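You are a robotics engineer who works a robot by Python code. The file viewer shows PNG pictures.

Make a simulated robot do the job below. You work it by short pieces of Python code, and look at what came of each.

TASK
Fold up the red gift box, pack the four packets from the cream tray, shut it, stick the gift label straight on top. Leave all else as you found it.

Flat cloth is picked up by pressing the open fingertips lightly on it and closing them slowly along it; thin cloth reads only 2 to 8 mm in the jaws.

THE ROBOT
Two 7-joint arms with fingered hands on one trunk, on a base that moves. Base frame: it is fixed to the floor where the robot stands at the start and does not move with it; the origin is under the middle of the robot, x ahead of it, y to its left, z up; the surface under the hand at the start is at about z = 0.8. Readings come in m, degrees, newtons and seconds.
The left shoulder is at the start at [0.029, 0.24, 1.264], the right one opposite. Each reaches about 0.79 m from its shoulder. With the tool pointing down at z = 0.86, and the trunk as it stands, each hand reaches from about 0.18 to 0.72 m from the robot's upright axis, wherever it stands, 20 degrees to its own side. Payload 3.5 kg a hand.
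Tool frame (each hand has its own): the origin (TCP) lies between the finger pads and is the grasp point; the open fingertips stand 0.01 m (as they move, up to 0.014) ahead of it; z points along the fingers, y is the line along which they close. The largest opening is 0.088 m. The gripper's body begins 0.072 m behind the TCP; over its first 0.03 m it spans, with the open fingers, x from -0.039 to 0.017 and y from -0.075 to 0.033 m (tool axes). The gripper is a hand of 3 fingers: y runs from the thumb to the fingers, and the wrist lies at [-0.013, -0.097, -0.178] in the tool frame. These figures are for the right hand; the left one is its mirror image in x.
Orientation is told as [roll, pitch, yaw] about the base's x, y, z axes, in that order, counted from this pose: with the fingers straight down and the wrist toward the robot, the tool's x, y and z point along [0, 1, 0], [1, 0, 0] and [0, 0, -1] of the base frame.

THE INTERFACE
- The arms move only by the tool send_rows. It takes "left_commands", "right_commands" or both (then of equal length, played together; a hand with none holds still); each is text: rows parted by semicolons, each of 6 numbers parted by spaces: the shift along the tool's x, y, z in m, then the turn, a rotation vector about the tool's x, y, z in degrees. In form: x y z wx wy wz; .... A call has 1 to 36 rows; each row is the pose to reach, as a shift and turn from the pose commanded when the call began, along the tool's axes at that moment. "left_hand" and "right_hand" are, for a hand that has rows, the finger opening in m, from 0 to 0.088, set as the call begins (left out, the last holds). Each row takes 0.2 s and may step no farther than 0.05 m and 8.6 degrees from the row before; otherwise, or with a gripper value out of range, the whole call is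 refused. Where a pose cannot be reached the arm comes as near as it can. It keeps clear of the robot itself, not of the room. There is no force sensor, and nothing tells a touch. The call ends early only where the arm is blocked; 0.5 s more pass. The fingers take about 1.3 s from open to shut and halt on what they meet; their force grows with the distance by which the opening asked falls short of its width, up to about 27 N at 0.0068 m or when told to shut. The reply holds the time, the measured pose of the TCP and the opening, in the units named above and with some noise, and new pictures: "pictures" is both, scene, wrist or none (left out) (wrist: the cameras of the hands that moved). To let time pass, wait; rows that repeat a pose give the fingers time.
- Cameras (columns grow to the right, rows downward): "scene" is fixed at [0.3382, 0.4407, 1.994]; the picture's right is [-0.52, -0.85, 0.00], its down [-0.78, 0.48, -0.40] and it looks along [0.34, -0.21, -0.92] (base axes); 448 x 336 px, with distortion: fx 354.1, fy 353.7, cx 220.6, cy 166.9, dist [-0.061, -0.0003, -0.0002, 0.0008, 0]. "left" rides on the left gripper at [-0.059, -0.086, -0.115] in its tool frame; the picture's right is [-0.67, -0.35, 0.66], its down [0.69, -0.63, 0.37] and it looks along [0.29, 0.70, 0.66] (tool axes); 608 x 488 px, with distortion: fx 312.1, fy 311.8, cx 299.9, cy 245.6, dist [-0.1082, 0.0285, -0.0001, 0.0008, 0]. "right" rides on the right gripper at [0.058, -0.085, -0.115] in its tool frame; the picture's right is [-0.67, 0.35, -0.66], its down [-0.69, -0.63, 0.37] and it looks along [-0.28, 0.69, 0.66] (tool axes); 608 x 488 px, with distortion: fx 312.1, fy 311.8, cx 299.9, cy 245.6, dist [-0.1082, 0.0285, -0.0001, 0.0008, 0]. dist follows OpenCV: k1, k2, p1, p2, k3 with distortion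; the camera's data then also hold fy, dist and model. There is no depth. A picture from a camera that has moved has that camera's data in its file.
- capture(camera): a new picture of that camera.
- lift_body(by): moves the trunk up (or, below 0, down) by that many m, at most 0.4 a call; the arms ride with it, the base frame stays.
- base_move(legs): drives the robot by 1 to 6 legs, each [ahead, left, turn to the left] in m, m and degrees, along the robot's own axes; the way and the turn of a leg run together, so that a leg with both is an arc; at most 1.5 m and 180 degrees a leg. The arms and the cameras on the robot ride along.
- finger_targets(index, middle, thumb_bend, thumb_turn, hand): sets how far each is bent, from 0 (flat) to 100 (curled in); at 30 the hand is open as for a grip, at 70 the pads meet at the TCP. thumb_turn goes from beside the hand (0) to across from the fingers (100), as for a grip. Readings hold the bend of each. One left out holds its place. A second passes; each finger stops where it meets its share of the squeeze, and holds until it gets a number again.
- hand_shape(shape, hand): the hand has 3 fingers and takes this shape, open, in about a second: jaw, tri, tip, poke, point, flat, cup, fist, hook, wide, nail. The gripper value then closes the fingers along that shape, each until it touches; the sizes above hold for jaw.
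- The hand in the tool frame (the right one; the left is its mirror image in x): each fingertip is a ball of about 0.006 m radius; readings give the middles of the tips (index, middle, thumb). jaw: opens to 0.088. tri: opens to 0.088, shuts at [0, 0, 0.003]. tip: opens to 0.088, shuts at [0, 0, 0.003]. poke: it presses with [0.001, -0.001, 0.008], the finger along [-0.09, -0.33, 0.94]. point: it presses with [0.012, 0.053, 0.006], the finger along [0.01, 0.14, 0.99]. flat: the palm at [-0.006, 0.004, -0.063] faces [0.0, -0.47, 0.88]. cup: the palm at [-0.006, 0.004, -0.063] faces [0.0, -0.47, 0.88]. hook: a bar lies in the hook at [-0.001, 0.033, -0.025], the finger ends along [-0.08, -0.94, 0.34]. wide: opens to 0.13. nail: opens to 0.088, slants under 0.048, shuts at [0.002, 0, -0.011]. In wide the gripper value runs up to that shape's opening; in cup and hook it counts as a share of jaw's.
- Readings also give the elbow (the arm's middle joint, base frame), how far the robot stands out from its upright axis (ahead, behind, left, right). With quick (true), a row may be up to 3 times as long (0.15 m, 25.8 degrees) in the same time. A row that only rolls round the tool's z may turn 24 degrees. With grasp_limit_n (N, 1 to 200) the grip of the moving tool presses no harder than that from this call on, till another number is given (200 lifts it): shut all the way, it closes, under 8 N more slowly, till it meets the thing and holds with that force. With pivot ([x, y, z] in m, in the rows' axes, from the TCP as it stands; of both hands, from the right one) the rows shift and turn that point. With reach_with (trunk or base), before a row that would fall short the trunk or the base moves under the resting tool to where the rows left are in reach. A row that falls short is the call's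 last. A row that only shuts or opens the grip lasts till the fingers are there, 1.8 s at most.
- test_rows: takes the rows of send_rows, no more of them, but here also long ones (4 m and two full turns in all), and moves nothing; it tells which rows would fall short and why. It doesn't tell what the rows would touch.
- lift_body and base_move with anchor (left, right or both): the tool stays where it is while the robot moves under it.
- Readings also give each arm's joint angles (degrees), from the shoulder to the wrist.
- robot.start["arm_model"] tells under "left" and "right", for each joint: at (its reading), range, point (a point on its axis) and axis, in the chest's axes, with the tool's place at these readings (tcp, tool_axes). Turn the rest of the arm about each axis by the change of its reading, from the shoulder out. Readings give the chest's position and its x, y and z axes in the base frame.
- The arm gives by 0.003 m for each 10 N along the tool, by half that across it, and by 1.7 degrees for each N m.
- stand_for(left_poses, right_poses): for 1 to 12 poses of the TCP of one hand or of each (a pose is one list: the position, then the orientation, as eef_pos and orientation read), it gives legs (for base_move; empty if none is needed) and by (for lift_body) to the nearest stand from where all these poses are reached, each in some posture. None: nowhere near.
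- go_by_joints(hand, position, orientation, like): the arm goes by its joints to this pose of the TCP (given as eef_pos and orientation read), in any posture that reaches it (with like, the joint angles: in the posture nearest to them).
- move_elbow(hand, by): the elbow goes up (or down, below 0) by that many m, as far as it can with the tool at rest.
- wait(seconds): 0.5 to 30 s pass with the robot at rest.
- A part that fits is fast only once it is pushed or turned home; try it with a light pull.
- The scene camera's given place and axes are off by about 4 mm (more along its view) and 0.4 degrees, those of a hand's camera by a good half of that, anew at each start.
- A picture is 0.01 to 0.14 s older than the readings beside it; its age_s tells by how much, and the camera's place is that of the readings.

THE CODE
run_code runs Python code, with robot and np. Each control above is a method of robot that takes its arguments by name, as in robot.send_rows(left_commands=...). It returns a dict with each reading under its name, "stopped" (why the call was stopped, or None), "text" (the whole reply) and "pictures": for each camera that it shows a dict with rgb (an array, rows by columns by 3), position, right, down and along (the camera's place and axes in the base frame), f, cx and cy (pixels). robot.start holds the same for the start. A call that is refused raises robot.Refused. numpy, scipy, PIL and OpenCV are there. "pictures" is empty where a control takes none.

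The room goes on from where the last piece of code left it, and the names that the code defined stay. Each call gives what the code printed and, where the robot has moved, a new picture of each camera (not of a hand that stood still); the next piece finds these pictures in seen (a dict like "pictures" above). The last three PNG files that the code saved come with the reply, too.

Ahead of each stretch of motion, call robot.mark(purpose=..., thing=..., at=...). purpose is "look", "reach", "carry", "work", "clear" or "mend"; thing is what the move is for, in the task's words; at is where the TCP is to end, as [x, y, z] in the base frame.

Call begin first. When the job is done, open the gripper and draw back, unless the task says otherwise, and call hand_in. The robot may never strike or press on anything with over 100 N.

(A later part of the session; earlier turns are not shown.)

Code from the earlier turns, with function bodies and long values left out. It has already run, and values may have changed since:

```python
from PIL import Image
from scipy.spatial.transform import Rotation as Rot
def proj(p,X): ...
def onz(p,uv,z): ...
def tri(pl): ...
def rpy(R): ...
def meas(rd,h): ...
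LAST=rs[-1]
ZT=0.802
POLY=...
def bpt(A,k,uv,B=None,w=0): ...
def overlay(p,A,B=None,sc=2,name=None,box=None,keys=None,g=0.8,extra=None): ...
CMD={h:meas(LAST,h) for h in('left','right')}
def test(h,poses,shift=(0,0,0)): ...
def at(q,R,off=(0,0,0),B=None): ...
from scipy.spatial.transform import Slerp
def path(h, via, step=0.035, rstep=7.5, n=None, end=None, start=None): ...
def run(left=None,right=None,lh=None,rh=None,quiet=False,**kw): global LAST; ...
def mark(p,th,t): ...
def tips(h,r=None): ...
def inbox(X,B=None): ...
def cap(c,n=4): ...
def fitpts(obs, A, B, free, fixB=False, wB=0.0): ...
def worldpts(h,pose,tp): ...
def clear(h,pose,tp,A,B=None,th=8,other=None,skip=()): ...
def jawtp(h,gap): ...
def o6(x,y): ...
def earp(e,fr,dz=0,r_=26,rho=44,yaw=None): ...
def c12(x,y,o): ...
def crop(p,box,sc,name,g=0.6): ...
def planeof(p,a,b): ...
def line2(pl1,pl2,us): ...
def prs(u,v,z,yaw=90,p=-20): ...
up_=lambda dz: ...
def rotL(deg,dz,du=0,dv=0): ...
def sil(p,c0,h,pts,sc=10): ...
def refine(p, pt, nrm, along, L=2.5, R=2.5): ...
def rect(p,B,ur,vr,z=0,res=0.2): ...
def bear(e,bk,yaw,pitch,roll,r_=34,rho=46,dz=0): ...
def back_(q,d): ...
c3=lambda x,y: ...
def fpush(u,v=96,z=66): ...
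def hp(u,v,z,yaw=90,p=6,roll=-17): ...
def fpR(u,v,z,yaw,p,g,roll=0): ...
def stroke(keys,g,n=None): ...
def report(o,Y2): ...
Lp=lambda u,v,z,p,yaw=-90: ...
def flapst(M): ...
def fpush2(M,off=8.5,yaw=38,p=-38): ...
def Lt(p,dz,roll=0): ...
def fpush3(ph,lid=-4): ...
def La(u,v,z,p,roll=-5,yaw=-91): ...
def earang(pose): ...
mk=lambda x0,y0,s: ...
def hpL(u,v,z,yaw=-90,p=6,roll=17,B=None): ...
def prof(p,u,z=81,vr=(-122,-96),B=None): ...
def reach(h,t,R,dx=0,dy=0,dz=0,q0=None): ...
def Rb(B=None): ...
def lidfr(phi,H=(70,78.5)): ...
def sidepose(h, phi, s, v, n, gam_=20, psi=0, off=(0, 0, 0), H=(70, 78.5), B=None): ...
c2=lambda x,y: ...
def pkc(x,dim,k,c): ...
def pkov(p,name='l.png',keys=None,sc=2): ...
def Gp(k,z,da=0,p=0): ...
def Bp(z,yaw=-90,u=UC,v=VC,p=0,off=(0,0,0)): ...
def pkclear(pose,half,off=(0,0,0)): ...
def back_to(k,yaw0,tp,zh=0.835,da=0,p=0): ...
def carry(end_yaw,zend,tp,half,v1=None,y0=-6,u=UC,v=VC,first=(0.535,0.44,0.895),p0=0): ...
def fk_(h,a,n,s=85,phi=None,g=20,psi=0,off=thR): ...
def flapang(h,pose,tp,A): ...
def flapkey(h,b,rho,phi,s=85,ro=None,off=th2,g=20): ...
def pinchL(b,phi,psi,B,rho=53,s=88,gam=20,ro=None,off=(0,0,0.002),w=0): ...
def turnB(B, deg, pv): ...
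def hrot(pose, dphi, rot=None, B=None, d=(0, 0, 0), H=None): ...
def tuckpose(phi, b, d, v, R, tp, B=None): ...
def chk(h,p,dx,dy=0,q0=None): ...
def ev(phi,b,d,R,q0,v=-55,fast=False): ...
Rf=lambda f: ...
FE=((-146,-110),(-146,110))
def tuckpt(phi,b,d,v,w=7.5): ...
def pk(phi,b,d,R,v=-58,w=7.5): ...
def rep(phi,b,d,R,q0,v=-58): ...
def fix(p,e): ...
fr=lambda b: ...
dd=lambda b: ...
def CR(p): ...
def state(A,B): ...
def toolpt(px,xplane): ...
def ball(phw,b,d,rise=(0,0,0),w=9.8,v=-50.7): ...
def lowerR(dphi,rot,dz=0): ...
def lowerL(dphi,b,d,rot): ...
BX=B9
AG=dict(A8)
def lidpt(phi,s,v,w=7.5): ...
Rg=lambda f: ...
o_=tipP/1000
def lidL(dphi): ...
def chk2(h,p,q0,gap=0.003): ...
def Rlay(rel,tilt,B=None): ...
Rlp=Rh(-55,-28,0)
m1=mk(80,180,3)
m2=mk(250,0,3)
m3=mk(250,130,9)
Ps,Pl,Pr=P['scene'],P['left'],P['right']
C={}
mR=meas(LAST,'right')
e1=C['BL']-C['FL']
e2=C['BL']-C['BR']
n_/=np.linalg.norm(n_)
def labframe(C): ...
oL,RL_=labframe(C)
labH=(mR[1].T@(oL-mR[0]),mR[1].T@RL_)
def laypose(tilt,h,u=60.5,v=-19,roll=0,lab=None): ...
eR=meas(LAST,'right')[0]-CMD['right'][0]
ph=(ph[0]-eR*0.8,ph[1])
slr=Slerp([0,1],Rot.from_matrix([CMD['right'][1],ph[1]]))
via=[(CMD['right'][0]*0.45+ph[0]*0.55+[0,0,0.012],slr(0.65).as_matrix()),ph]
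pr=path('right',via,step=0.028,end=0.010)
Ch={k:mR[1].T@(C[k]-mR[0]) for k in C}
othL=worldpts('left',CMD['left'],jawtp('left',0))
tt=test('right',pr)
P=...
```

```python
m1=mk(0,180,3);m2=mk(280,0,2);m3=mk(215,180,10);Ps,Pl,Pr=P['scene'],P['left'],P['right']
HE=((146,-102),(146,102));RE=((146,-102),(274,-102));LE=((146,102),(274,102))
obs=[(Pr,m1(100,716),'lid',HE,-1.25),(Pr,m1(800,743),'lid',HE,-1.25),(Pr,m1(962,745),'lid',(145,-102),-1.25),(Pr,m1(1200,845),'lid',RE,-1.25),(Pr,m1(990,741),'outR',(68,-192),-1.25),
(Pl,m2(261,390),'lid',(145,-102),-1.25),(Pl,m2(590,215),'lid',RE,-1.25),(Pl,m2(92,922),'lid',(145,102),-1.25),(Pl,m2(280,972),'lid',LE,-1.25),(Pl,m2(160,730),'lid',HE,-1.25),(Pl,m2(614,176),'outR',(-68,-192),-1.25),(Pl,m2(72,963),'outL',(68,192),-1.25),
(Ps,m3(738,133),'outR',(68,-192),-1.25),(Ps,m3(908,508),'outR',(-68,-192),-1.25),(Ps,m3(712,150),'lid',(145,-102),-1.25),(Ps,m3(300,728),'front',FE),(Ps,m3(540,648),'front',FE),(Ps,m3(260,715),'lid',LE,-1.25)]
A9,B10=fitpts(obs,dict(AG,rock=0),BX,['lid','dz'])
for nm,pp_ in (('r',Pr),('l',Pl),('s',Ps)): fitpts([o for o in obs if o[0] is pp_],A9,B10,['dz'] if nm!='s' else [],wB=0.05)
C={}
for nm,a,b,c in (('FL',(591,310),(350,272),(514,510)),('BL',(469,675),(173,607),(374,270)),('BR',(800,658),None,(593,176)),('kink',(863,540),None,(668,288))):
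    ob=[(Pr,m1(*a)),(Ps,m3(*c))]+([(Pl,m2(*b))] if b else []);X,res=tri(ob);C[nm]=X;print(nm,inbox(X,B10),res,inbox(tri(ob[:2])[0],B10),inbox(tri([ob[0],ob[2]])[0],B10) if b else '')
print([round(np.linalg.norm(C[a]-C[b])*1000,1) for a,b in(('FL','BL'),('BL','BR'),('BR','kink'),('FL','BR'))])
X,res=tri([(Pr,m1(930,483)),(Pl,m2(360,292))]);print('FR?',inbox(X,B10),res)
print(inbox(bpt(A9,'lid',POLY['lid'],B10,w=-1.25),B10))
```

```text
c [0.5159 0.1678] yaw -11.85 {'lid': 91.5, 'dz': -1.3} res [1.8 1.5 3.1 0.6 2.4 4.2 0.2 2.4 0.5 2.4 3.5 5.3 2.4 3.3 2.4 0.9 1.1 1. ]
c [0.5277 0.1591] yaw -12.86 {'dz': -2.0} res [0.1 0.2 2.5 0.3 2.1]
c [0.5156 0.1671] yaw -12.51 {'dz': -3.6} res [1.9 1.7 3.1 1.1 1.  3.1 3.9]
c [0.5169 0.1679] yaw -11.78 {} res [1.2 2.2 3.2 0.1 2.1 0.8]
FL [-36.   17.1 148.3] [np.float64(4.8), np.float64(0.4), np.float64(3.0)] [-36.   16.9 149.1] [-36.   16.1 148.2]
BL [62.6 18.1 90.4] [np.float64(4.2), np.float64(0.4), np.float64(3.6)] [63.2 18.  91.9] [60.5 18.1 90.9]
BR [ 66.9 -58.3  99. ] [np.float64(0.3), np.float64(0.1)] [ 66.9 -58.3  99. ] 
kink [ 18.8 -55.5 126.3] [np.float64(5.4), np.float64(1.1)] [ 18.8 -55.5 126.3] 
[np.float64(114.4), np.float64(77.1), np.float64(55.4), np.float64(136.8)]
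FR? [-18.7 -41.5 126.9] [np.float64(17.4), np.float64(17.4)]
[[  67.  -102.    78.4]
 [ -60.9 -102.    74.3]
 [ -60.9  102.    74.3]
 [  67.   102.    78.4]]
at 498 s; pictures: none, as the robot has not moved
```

```python
BX=B10;AG=dict(A9)
mR=meas(LAST,'right');eR=mR[0]-CMD['right'][0]
def fixlab(C,tilt,h,u=60.5,v=-19):
    # new command that puts the far edge level and square at (u,v,h)
    o,Rl=labframe(C);Rw=Rb()@Rot.from_euler('y',tilt,degrees=True).as_matrix();M=Rw@Rl.T
    tgt=at((u,v,78.2+h),Rw)[0];pc=CMD['right']
    return (tgt+M@(pc[0]-o),M@pc[1]),M,o,tgt
o,Rl=labframe(C);print(Rot.from_matrix(Rb().T@Rl).as_euler('xyz',degrees=True))
p1,M,o,tgt=fixlab(C,28,5)
for k in C: print(k,inbox(tgt+M@(C[k]-o)))
pr=path('right',[p1],step=0.008,rstep=3)
pl=path('left',[at((46,34,108),Rlp,o_)],n=len(pr))
print(len(pr),test('right',pr),test('left',pl),clear('right',p1,jawtp('right',0),AG,th=14,other=worldpts('left',pl[-1],jawtp('left',0))))
mark('carry','gift label',p1[0])
r=run(right=pr,left=pl)
P={c:cap(c) for c in('scene','left','right')}
crop(P['right'],(0,180,420,488),3,'c1.png',0.6)
crop(P['left'],(280,0,608,488),2,'c2.png',0.9)
crop(P['scene'],(215,180,325,275),10,'c3.png',1.0)
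```

```text
[-7.4033 30.2769 -0.5124]
FL [-40.5  17.6 136.9]
BL [60.5 19.5 83.2]
BR [ 60.5 -57.5  83.2]
kink [ 11.4 -55.  108.9]
3 ['every row is in reach'] ['every row is in reach'] []
{"left joints allow a turn about the tool's z of": [210.0, -10.0], "right joints allow a turn about the tool's z of": [10.0, -310.0]}
left pos [0.5692 0.1967 0.9123] box [ 46.3  39.2 110.3] rpy [-0.2, -28.2, -66.4] err mm [1.2 1.5 0.6] deg [-0.3  0.1  0.1] gap 0.0 bend [71.0, 93.0, 100.0, 100.0]
   tips [[-2.4, 0.9, 2.6], [8.2, -3.1, -39.0], [-5.5, -3.4, -33.7]] q [60.8, 42.2, -65.9, 82.0, 120.0, -24.1, -43.3]
right pos [0.48   0.1458 0.9362] box [-30.6 -28.9 134.2] rpy [84.2, -55.9, -85.1] err mm [ 2.3  1.6 -1.7] deg [-0.3 -0.1 -0. ] gap 0.0 bend [71.0, 71.0, 71.0, 100.0]
   tips [[5.8, 2.0, 3.6], [-8.6, 2.9, 3.0], [-0.1, -4.2, 1.6]] q [17.1, 2.1, -51.6, 82.4, -78.8, -95.8, 165.9]
at 499 s; pictures: scene, right, left, c1.png, c2.png, c3.png
```

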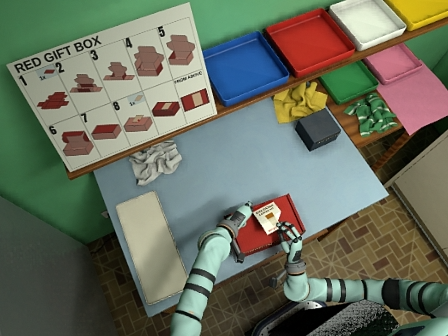

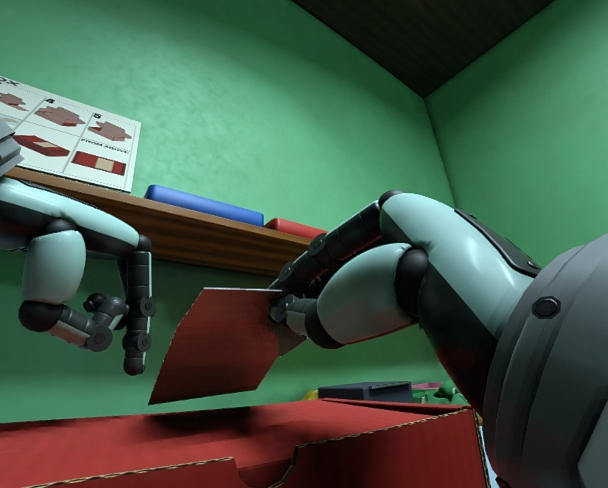

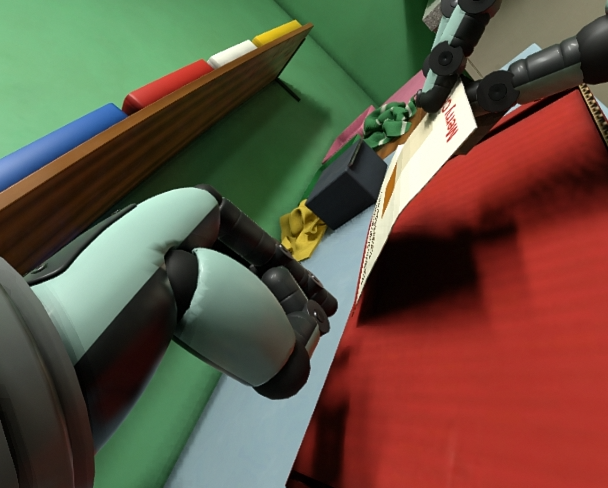

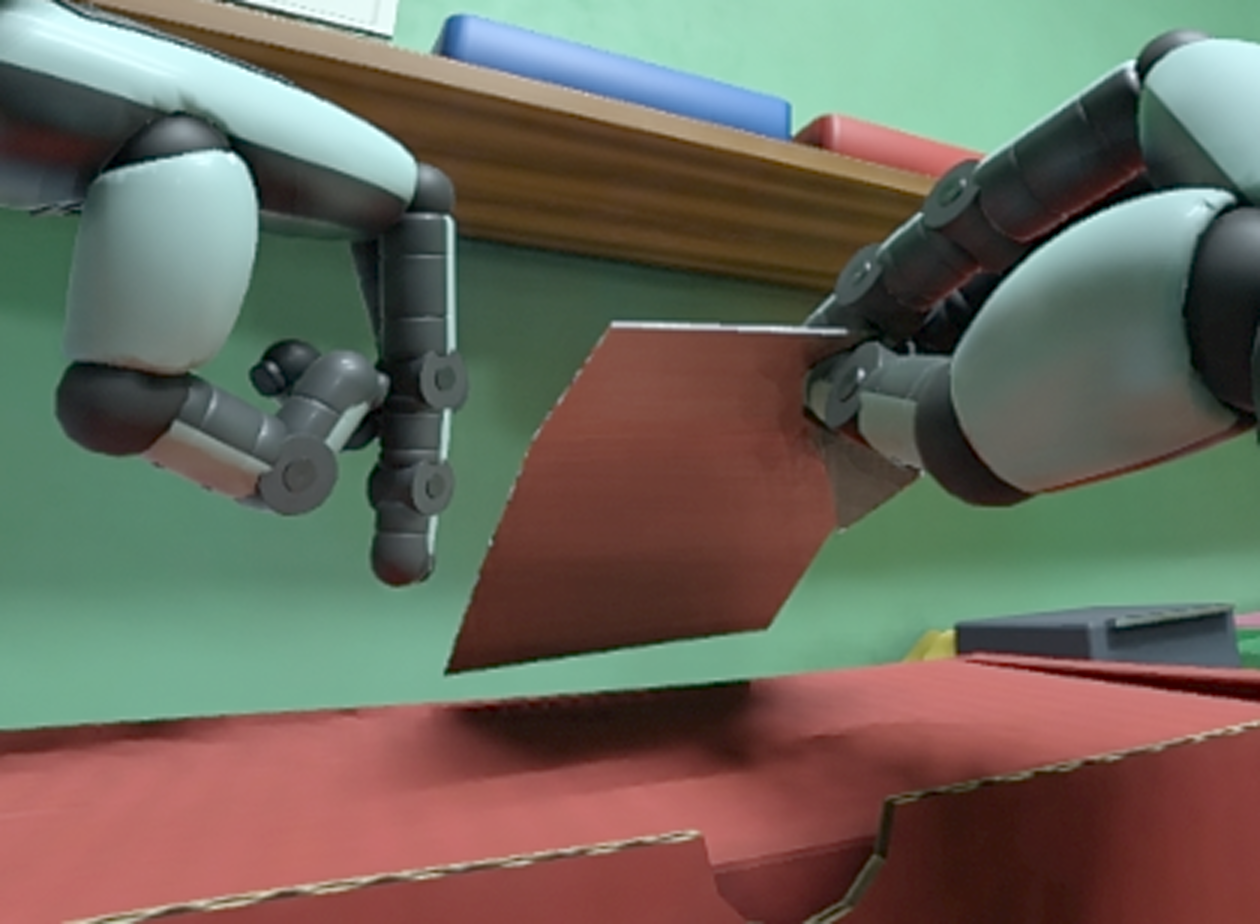

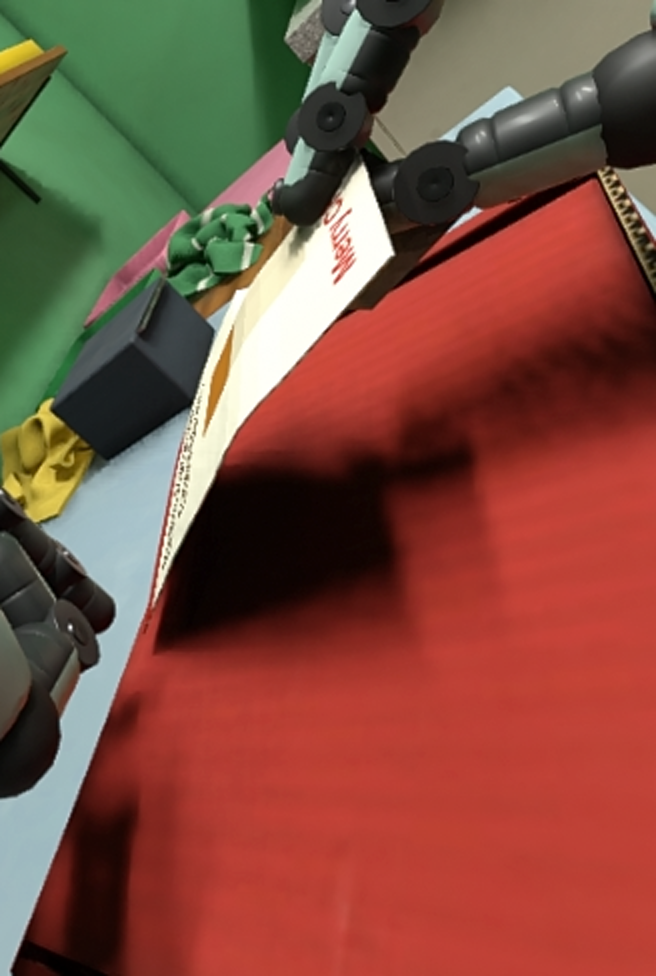

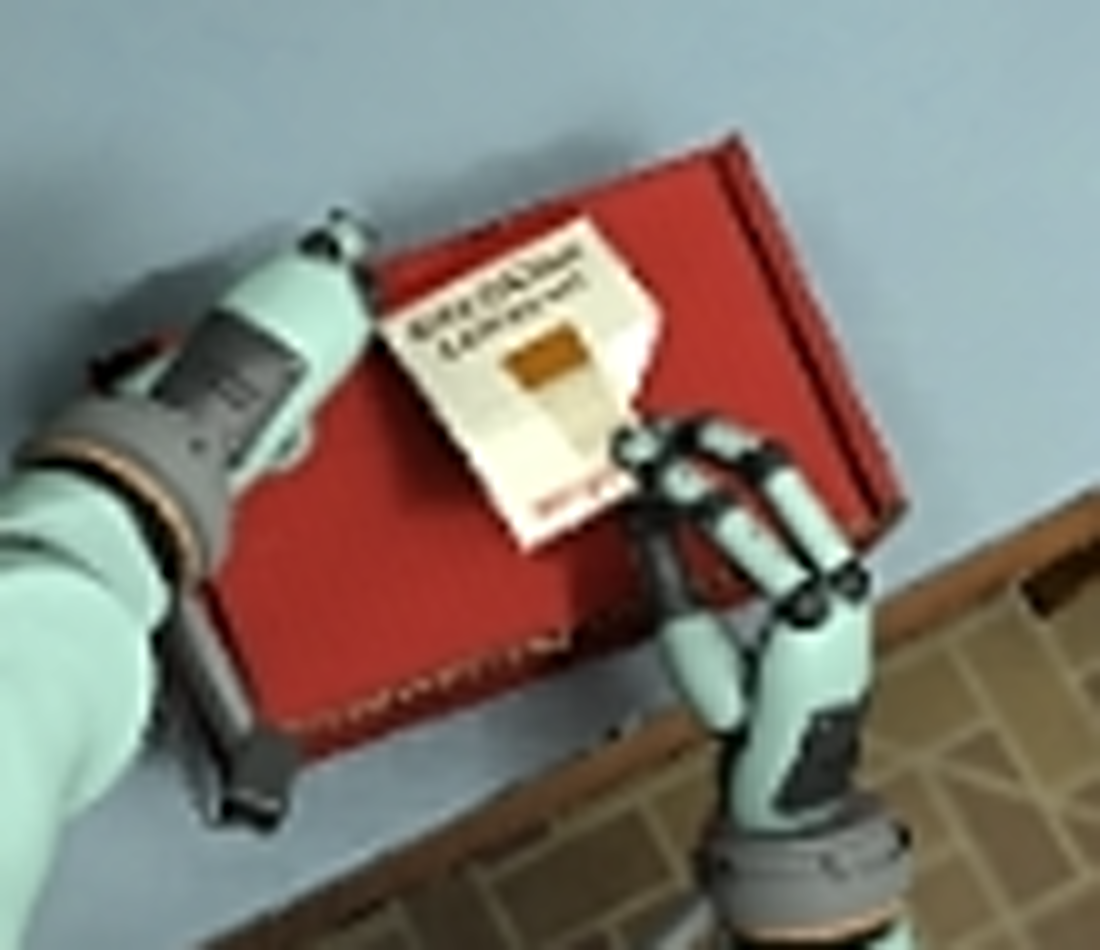

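```python
Ps,Pl,Pr=P['scene'],P['left'],P['right']
C={}
for nm,a,b,c in (('FL',(609,323),(394,254),(525,556)),('BL',(444,675),(146,632),(355,300)),('BR',(768,629),None,(577,197)),('kink',(840,531),(243,289),(662,317))):
    ob=[(Pr,m1(*a)),(Ps,m3(*c))]+([(Pl,m2(*b))] if b else []);X,res=tri(ob);C[nm]=X;print(nm,inbox(X),res,inbox(tri(ob[:2])[0]),inbox(tri([ob[0],ob[2]])[0]) if b else '')
print([round(np.linalg.norm(C[a]-C[b])*1000,1) for a,b in(('FL','BL'),('BL','BR'),('BR','kink'),('FL','BR'))])
o,Rl=labframe(C);print(Rot.from_matrix(Rb().T@Rl).as_euler('xyz',degrees=True))
obs=[(Pr,m1(100,726),'lid',HE,-1.25),(Pr,m1(850,672),'lid',HE,-1.25),(Pr,m1(960,660),'lid',(145,-102),-1.25),(Pr,m1(1200,696),'lid',RE,-1.25),(Pr,m1(697,836),'front',(-146,12)),(Pr,m1(888,802),'front',(-146,-12)),(Pr,m1(100,920),'front',FE),(Pr,m1(1250,727),'front',FE)]
_=fitpts(obs,AG,BX,['lid','dz','front'],wB=0.05)
im=overlay(Pr,AG,BX,3,keys=['lid','front'],g=0.6,extra=np.array(list(C.values())));Image.fromarray(im[540:,:1400]).save('c1.png')
im=overlay(Pl,AG,BX,2,keys=['lid','front'],g=0.9,extra=np.array(list(C.values())));Image.fromarray(im[:,500:]).save('c2.png')
import time as _t
P2={c:cap(c) for c in('right',)};print(np.abs(P2['right']['rgb'][280:410,140:300].astype(float)-Pr['rgb'][280:410,140:300]).mean())
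```

```text
FL [-46.9  16.3 133.7] [np.float64(4.5), np.float64(0.4), np.float64(3.2)] [-47.5  16.2 134. ] [-46.2  15.  133.7]
BL [56.2 24.6 83.7] [np.float64(4.6), np.float64(1.0), np.float64(4.6)] [57.6 25.1 84.8] [52.3 24.1 84.6]
BR [ 64.6 -52.2  90.3] [np.float64(0.7), np.float64(0.2)] [ 64.6 -52.2  90.3] 
kink [ 11.8 -53.1 115.6] [np.float64(12.4), np.float64(0.9), np.float64(10.1)] [ 14.6 -52.9 111.5] [  7.8 -47.6 116. ]
[np.float64(114.9), np.float64(77.5), np.float64(58.5), np.float64(137.8)]
[-5.4671 25.7322  3.8583]
c [0.5129 0.1624] yaw -11.77 {'lid': 92.1, 'dz': -1.4, 'front': 98.5} res [0.5 0.1 0.1 0.  0.5 0.4 0.2 0.3]
1.579070512820513
at 499 s; pictures: c1.png, c2.png
```

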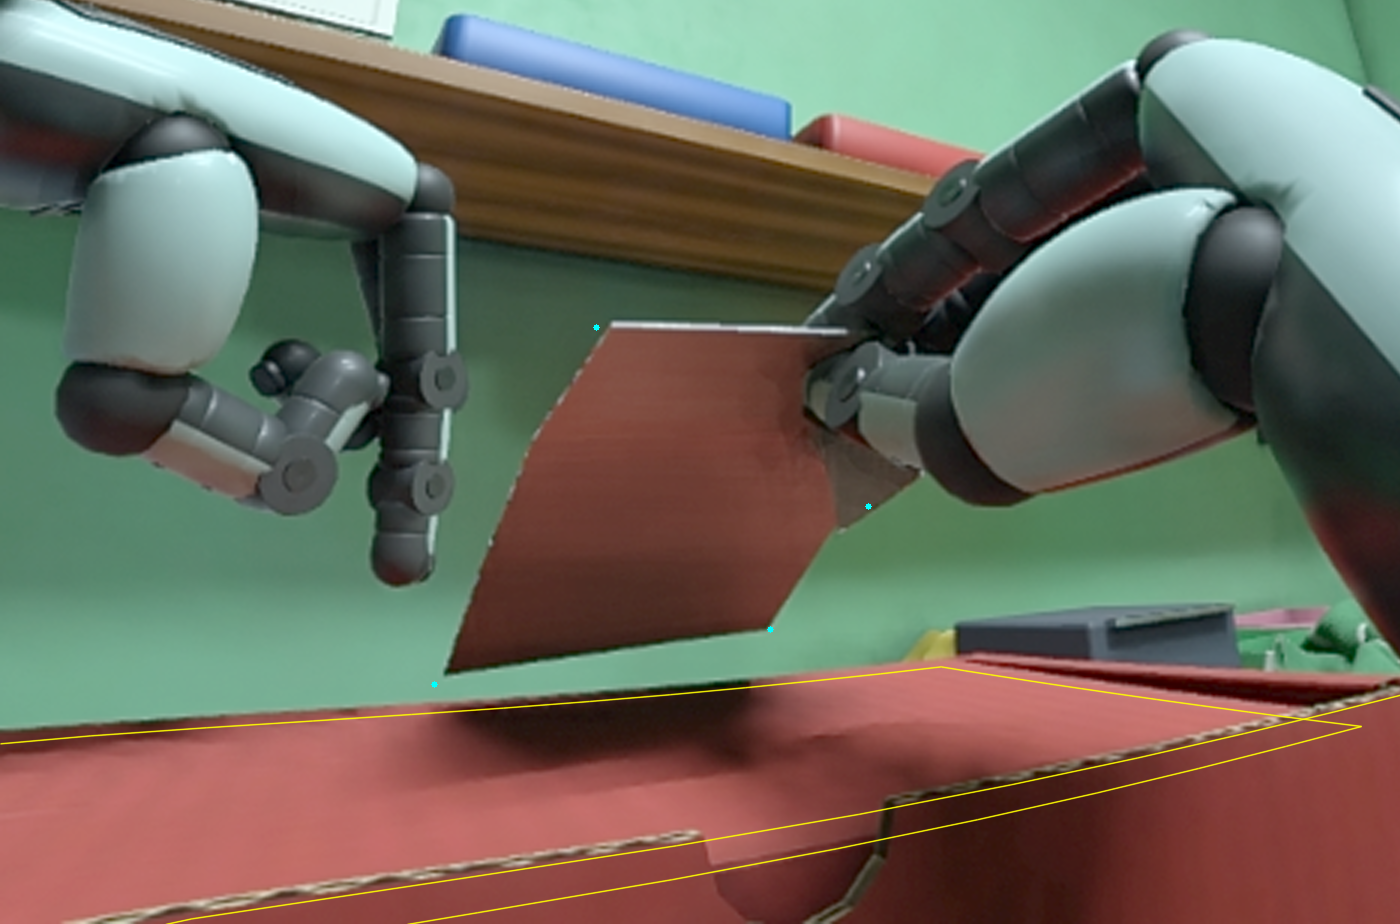

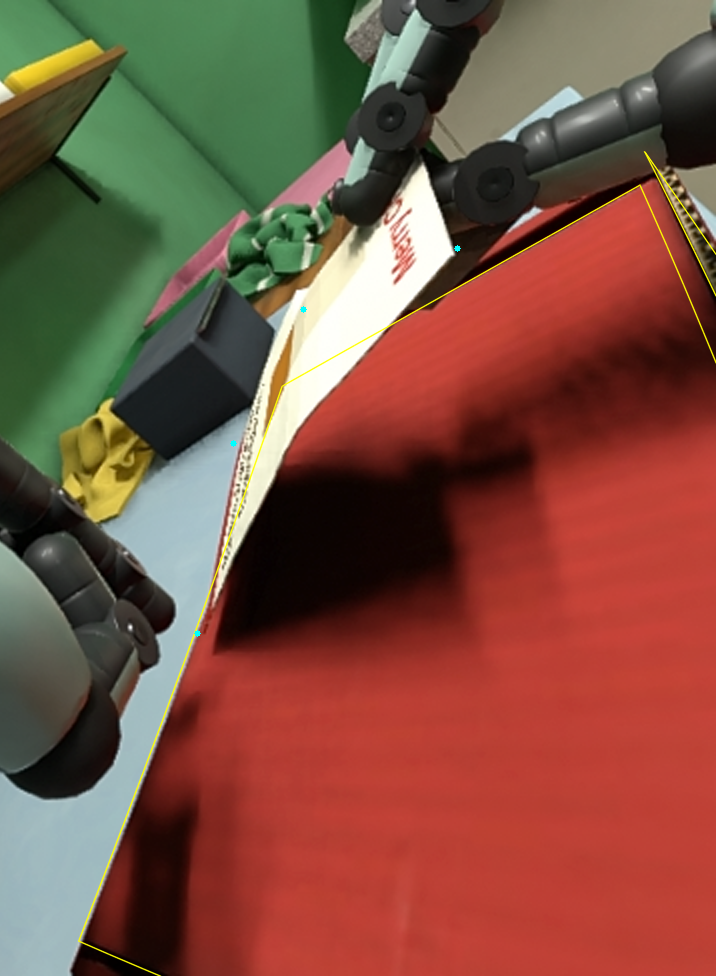

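```python
pc=CMD['right'];o,Rl=labframe(C)
M=Rot.from_rotvec(np.array([0,0,1.])*np.radians(-4.3)).as_matrix()@Rot.from_rotvec(Rl[:,0]*np.radians(3.0)).as_matrix()
tgt=at((60.0,-18,84.0),M)[0];p1=(tgt+M@(pc[0]-o),M@pc[1])
for k in C: print(k,inbox(tgt+M@(C[k]-o)))
pr=path('right',[p1],step=0.004,rstep=2,n=3)
tt=test('right',pr);print(len(pr),inbox(p1[0]),tt)
for tl in (5,): 
    Mt=Rot.from_rotvec(Rb()@[0,1,0]*np.radians(-tl)).as_matrix();p2=(tgt+[0,0,-0.007]+Mt@(p1[0]-tgt),p1[1]);print(inbox(p2[0]),test('right',[p2]),clear('right',p2,jawtp('right',0),AG,th=14))
```

```text
FL [-43.9  20.1 132.4]
BL [59.6 20.7 82.5]
BR [ 60.4 -56.7  85.5]
kink [  7.8 -53.7 110.9]
4 [-34.2 -28.3 132.4] ['every row is in reach']
[-38.  -28.3 117. ] ['every row is in reach'] [(13, 'thumb', 'front', (-168, -18, -13))]
at 499 s; pictures: scene
```

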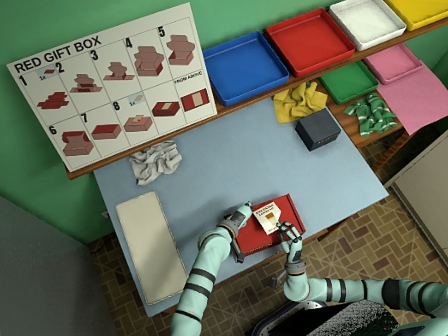

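```python
mark('carry','gift label',p1[0])
r=run(right=pr)
P={c:cap(c) for c in('scene','left','right')}
crop(P['right'],(0,180,420,488),3,'c1.png',0.6)
crop(P['left'],(280,0,608,488),2,'c2.png',0.9)
crop(P['scene'],(215,180,325,275),10,'c3.png',1.0)
```

```text
{"right joints allow a turn about the tool's z of": [0.0, -310.0]}
right pos [0.4773 0.1498 0.934 ] box [-34.1 -25.6 132. ] rpy [85.3, -53.1, -91.6] err mm [ 0.7  2.6 -0.4] deg [-0.1 -0.2 -0.1] gap 0.0 bend [71.0, 71.0, 71.0, 100.0]
   tips [[7.3, 0.8, 2.8], [-8.6, 2.9, 3.0], [0.1, -2.2, 2.0]] q [18.2, -2.5, -50.8, 77.1, -75.9, -104.2, 170.5]
at 500 s; pictures: scene, right, c1.png, c2.png, c3.png
```

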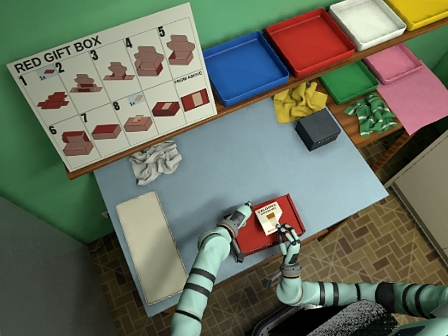

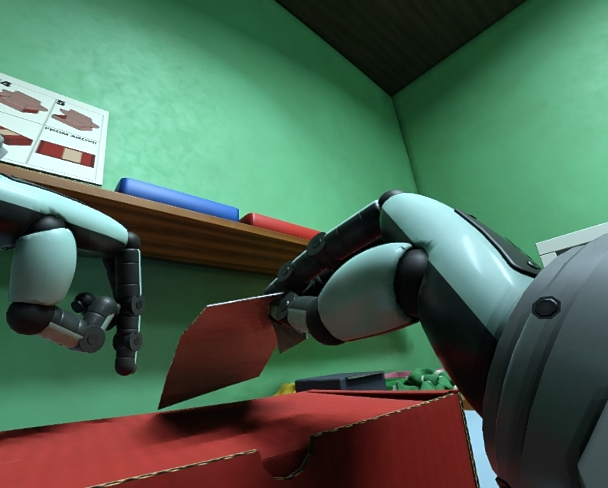

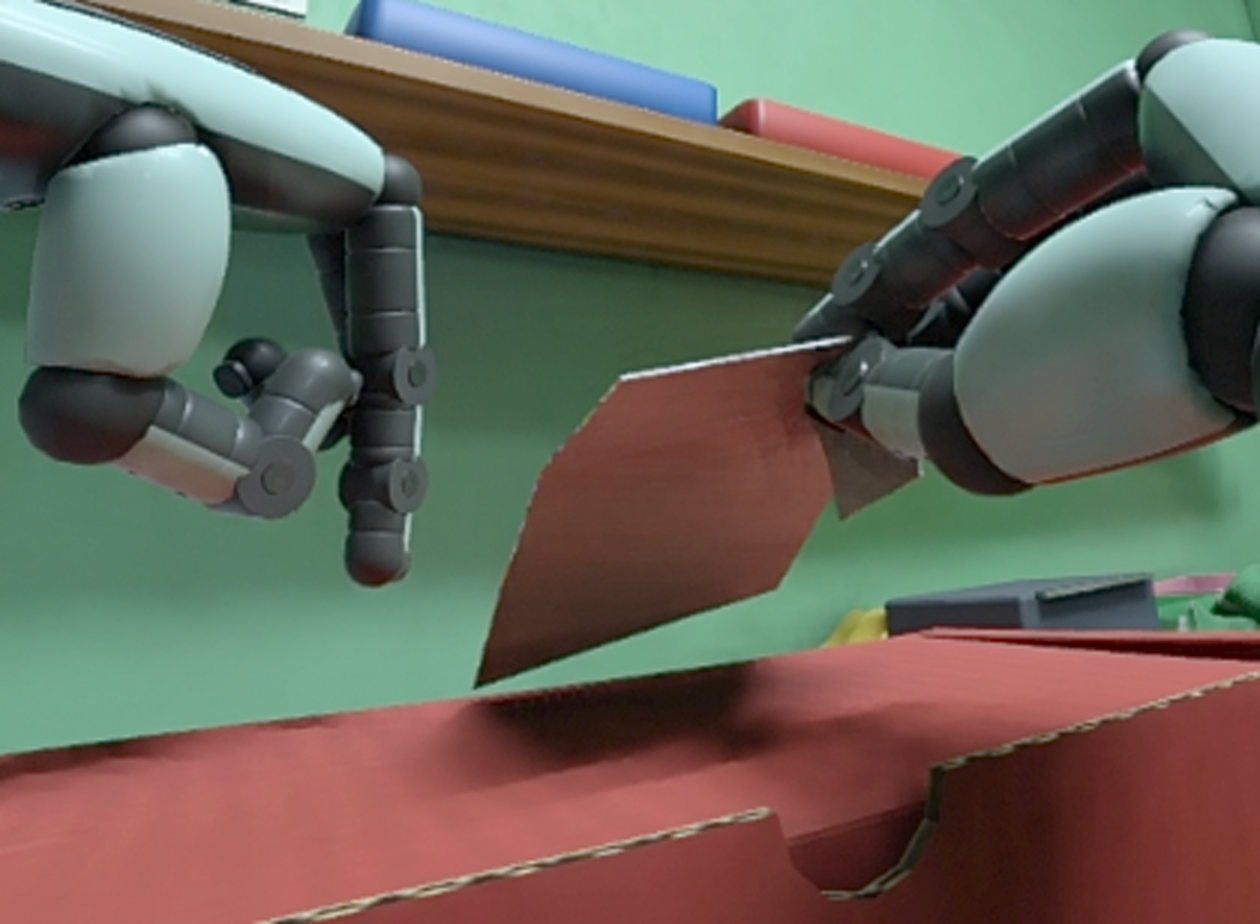

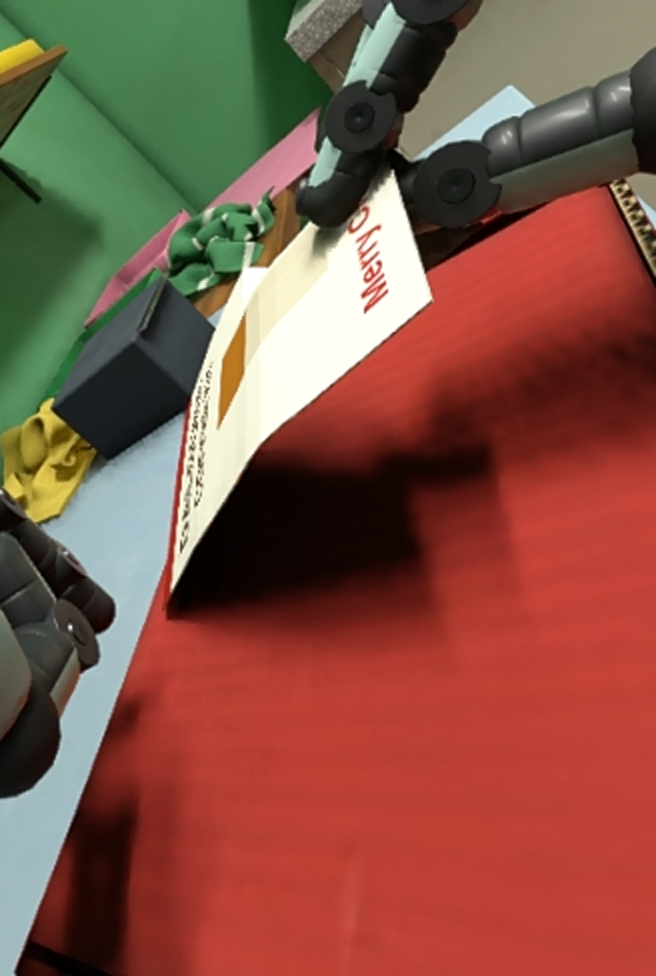

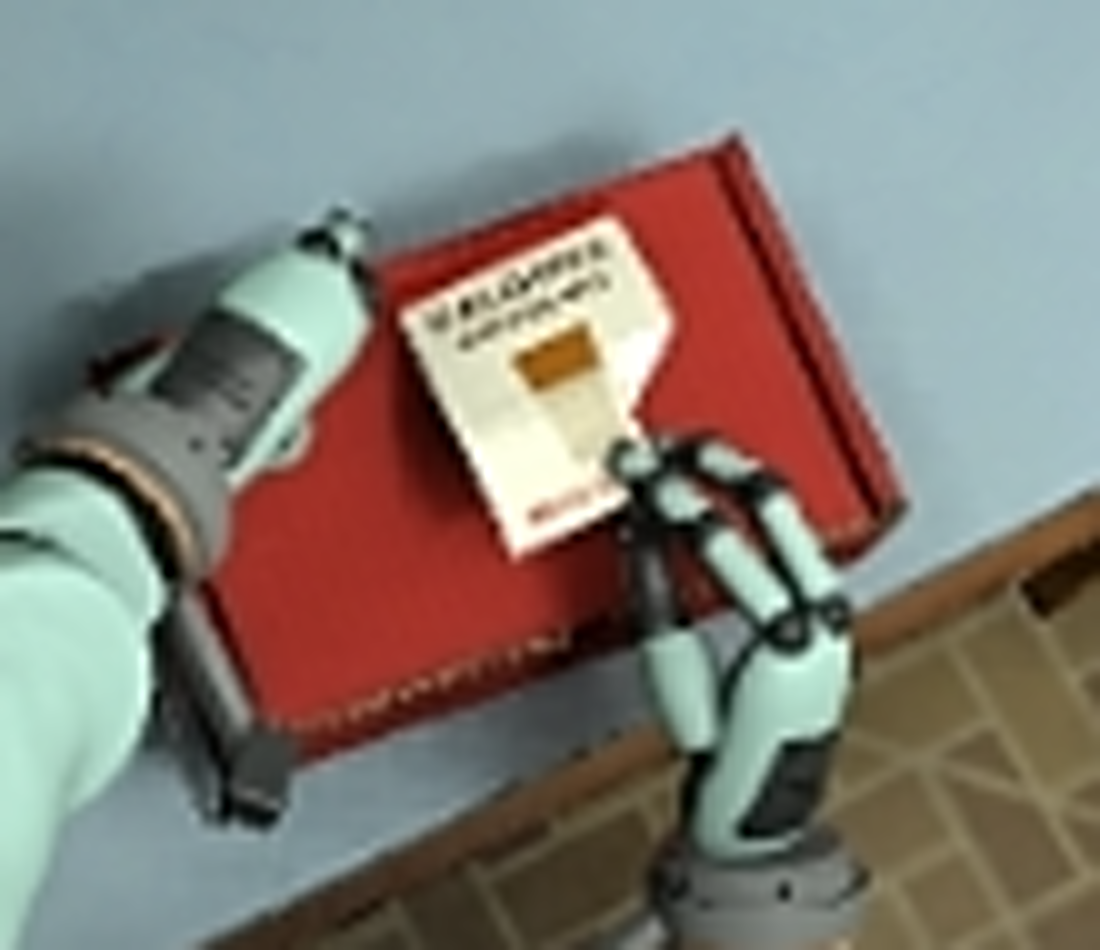

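```python
Ps,Pl,Pr=P['scene'],P['left'],P['right']
C={}
for nm,a,b,c in (('FL',(620,378),(432,299),(515,562)),('BL',(474,688),(166,614),(385,292)),('BR',(778,586),None,(606,192)),('kink',(832,492),(245,268),(677,320)),('midL',(545,470),(262,443),None)):
    ob=[(Pr,m1(*a))]+([(Ps,m3(*c))] if c else [])+([(Pl,m2(*b))] if b else []);X,res=tri(ob);C[nm]=X;print(nm,inbox(X),np.round(res,1),inbox(tri(ob[:2])[0]),inbox(tri(ob[1:])[0]) if len(ob)>2 else '')
print([round(np.linalg.norm(C[a]-C[b])*1000,1) for a,b in(('FL','BL'),('BL','BR'),('BR','kink'),('FL','BR'))])
o,Rl=labframe(C);print(Rot.from_matrix(Rb().T@Rl).as_euler('xyz',degrees=True))
print('BL on lid plane: left cam',inbox(onz(Pl,m2(166,614),ZT+0.078)),'scene',inbox(onz(Ps,m3(385,292),ZT+0.079)))
print(inbox(tips('right')))
crop(Pl,(340,270,400,330),14,'c1.png',0.7);crop(Ps,(245,190,295,245),18,'c2.png',0.7)
```

```text
FL [-46.1  18.3 126.7] [4.6 0.5 4.8] [-47.1  18.4 126.6] [-46.   19.9 127.3]
BL [57.1 15.  81.1] [5.6 0.6 3.2] [57.2 14.6 82.4] [58.  15.7 78.9]
BR [ 61.  -60.7  96.9] [0.3 0.1] [ 61.  -60.7  96.9] 
kink [  9.8 -55.2 121. ] [13.   1.2  9.7] [ 11.8 -55.1 116.7] [  7.5 -57.3 125.4]
midL [ -7.3  16.6 118.5] [3.6 4.3] [ -7.3  16.6 118.5] 
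[np.float64(112.8), np.float64(77.4), np.float64(56.9), np.float64(136.4)]
[-12.8478  23.7435  -2.2677]
BL on lid plane: left cam [[58.8 14.3 78. ]] scene [[58.4 16.3 79. ]]
[[-31.6 -19.9 136.9]
 [-30.2 -33.8 129. ]
 [-32.3 -24.  130.2]]
at 500 s; pictures: c1.png, c2.png
```

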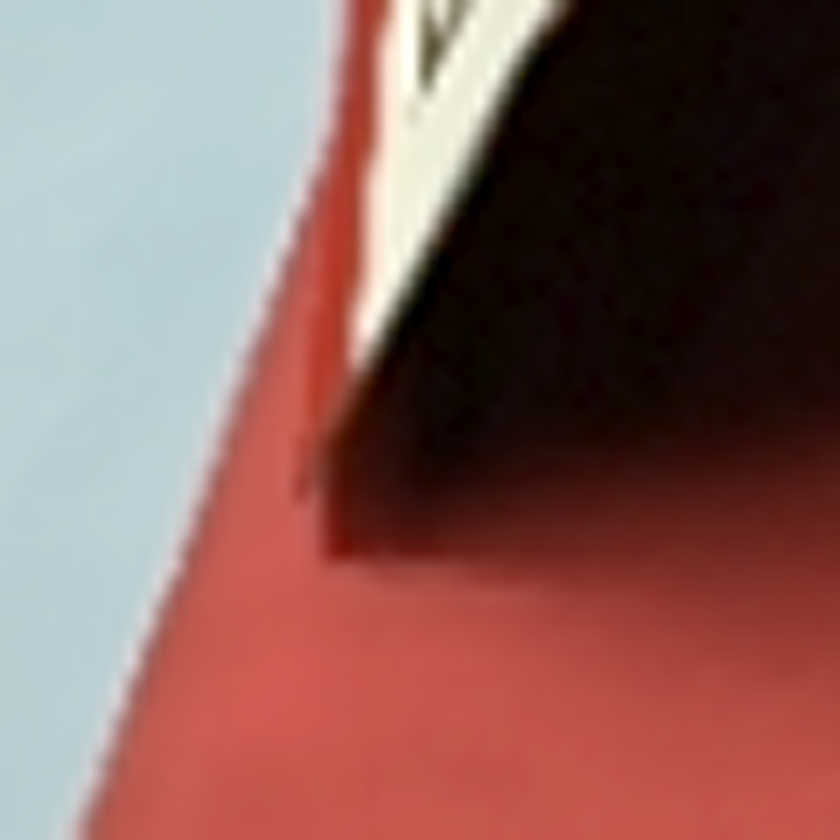

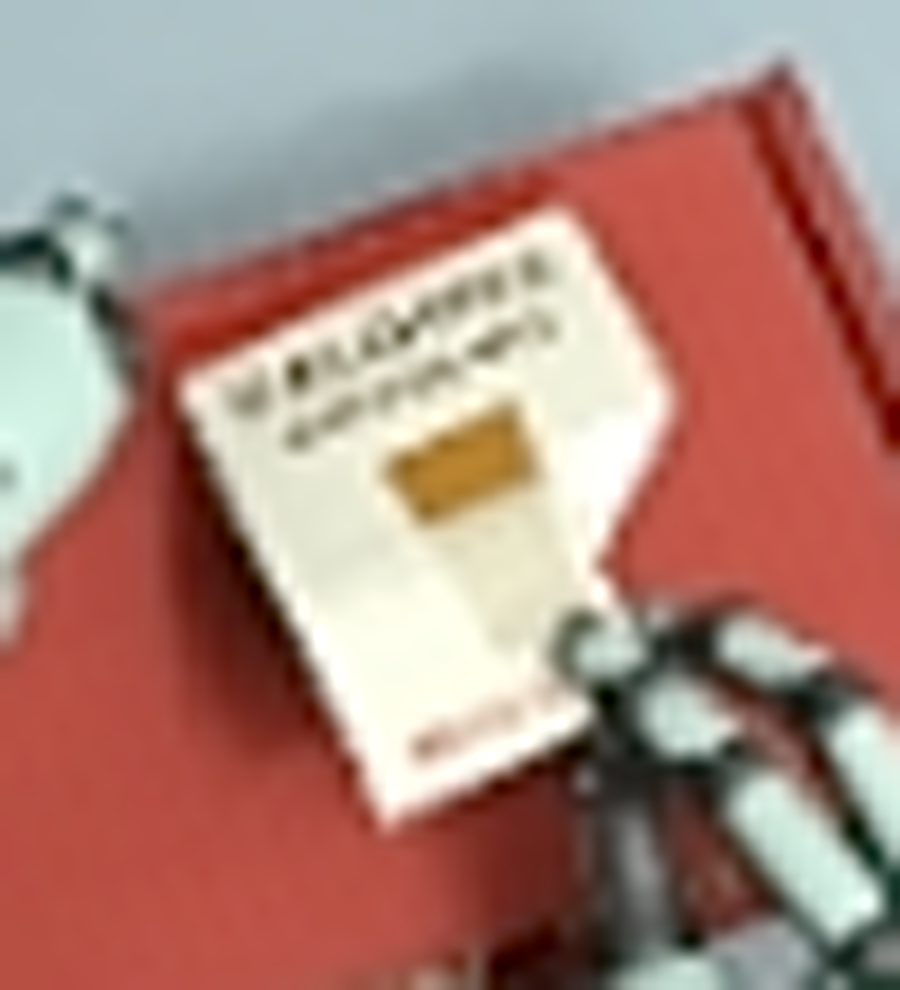

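```python
import inspect
print(C)
print(BX, AG)
for h in ('left','right'):
    print(h, inbox(CMD[h][0]), rpy(CMD[h][1]))
```

```text
{'FL': array([0.4746, 0.1952, 0.9287]), 'BL': array([0.5748, 0.1708, 0.8831]), 'BR': array([0.5631, 0.0959, 0.8989]), 'kink': array([0.5141, 0.1118, 0.923 ]), 'midL': array([0.5121, 0.1855, 0.9205])}
{'c': array([0.5159, 0.1678]), 'a': np.float64(-0.20684706882080875)} {'front': np.float64(91.7667141780097), 'efL': 90, 'efR': 89, 'back': np.float64(90.3322346183482), 'flapR': 98, 'lid': np.float64(91.5088598429494), 'ebR': 89, 'outL': np.float64(86.39768918529269), 'root': None, 'outR': np.float64(88.45241832862838), 'inR': 90, 'rock': 0, 'dz': np.float64(-1.3463117462729741), 'ebL': 90, 'flapL': np.float64(88.35524023388253), 'spL': 90, 'inL': 90, 'roll': 0, 'spR': 88, 'tuck': 88}
left [ 45.4  37.5 109.7] [  0.     -28.     -66.6382]
right [-34.2 -28.3 132.4] [ 85.0269 -52.9798 -91.3278]
at 500 s; pictures: none, as the robot has not moved
```

```python
P={c:cap(c) for c in ('left','right','scene')}
crop(P['right'],(0,180,420,488),3,'r.png')
crop(P['left'],(280,0,608,488),2,'l.png')
crop(P['scene'],(215,180,315,280),10,'s.png')
for k,X in C.items():
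    print(k,inbox(X),[proj(P[c],X).round(1) for c in P])
print(tips('right'), inbox(tips('right')), inbox(tips('left')))
print(LAST['text'])
```

```text
FL [-46.1  18.3 126.7] [array([499.7, 146.6]), array([201.8, 306.6]), array([266.4, 235.4])]
BL [57.1 15.  81.1] [array([360.9, 304.1]), array([153.1, 412.3]), array([253.6, 208.8])]
BR [ 61.  -60.7  96.9] [array([371. , 204.9]), array([258.7, 375. ]), array([275.2, 198.8])]
kink [  9.8 -55.2 121. ] [array([404.1, 143.2]), array([286.6, 334.8]), array([281.1, 211.5])]
midL [ -7.3  16.6 118.5] [array([410., 217.]), array([179. , 339.1]), array([261.8, 224.2])]
[[0.4808 0.1549 0.9389]
 [0.4793 0.1409 0.931 ]
 [0.4793 0.151  0.9322]] [[-31.6 -19.9 136.9]
 [-30.2 -33.8 129. ]
 [-32.3 -24.  130.2]] [[ 47.   36.3 107.6]
 [ 42.3  61.4 142.4]
 [ 32.4  51.6 137.6]]
clock: 500.5
left_eef_pos: [0.5707, 0.1965, 0.9115]
left_orientation: [-0.2, -28.2, -66.4]
left_finger_gap: 0.0
left_shape: poke
left_bend: [71.0, 93.0, 100.0, 100.0]
left_fingertips: [[-0.0024, 0.0009, 0.0026], [0.0082, -0.0031, -0.039], [-0.0055, -0.0034, -0.0337]]
left_joint angles: [60.7, 42.0, -65.8, 81.8, 120.1, -24.2, -43.4]
left_elbow: [0.3104, 0.5531, 1.0851]
right_eef_pos: [0.4773, 0.1498, 0.934]
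right_orientation: [85.3, -53.1, -91.6]
right_finger_gap: 0.0
right_shape: jaw
right_bend: [71.0, 71.0, 71.0, 100.0]
right_fingertips: [[0.0073, 0.0008, 0.0028], [-0.0086, 0.0029, 0.003], [0.0001, -0.0022, 0.002]]
right_joint angles: [18.2, -2.5, -50.8, 77.1, -75.9, -104.2, 170.5]
right_elbow: [0.1329, -0.0184, 0.9052]
right joints allow a turn about the tool's z of: [0.0, -310.0]
trunk travel left (down, up): [-0.272, 0.183]
robot x, y, heading: [0.0111, 0.1832, -0.0]
stands out: [0.582, 0.253, 0.444, 0.301]
chest position: [0.0129, 0.1818, 1.1969]
chest axes: [[0.9958, -0.0031, -0.0919], [0.0031, 1.0, -0.0009], [0.0919, 0.0006, 0.9958]]
at 500 s; pictures: r.png, l.png, s.png
```

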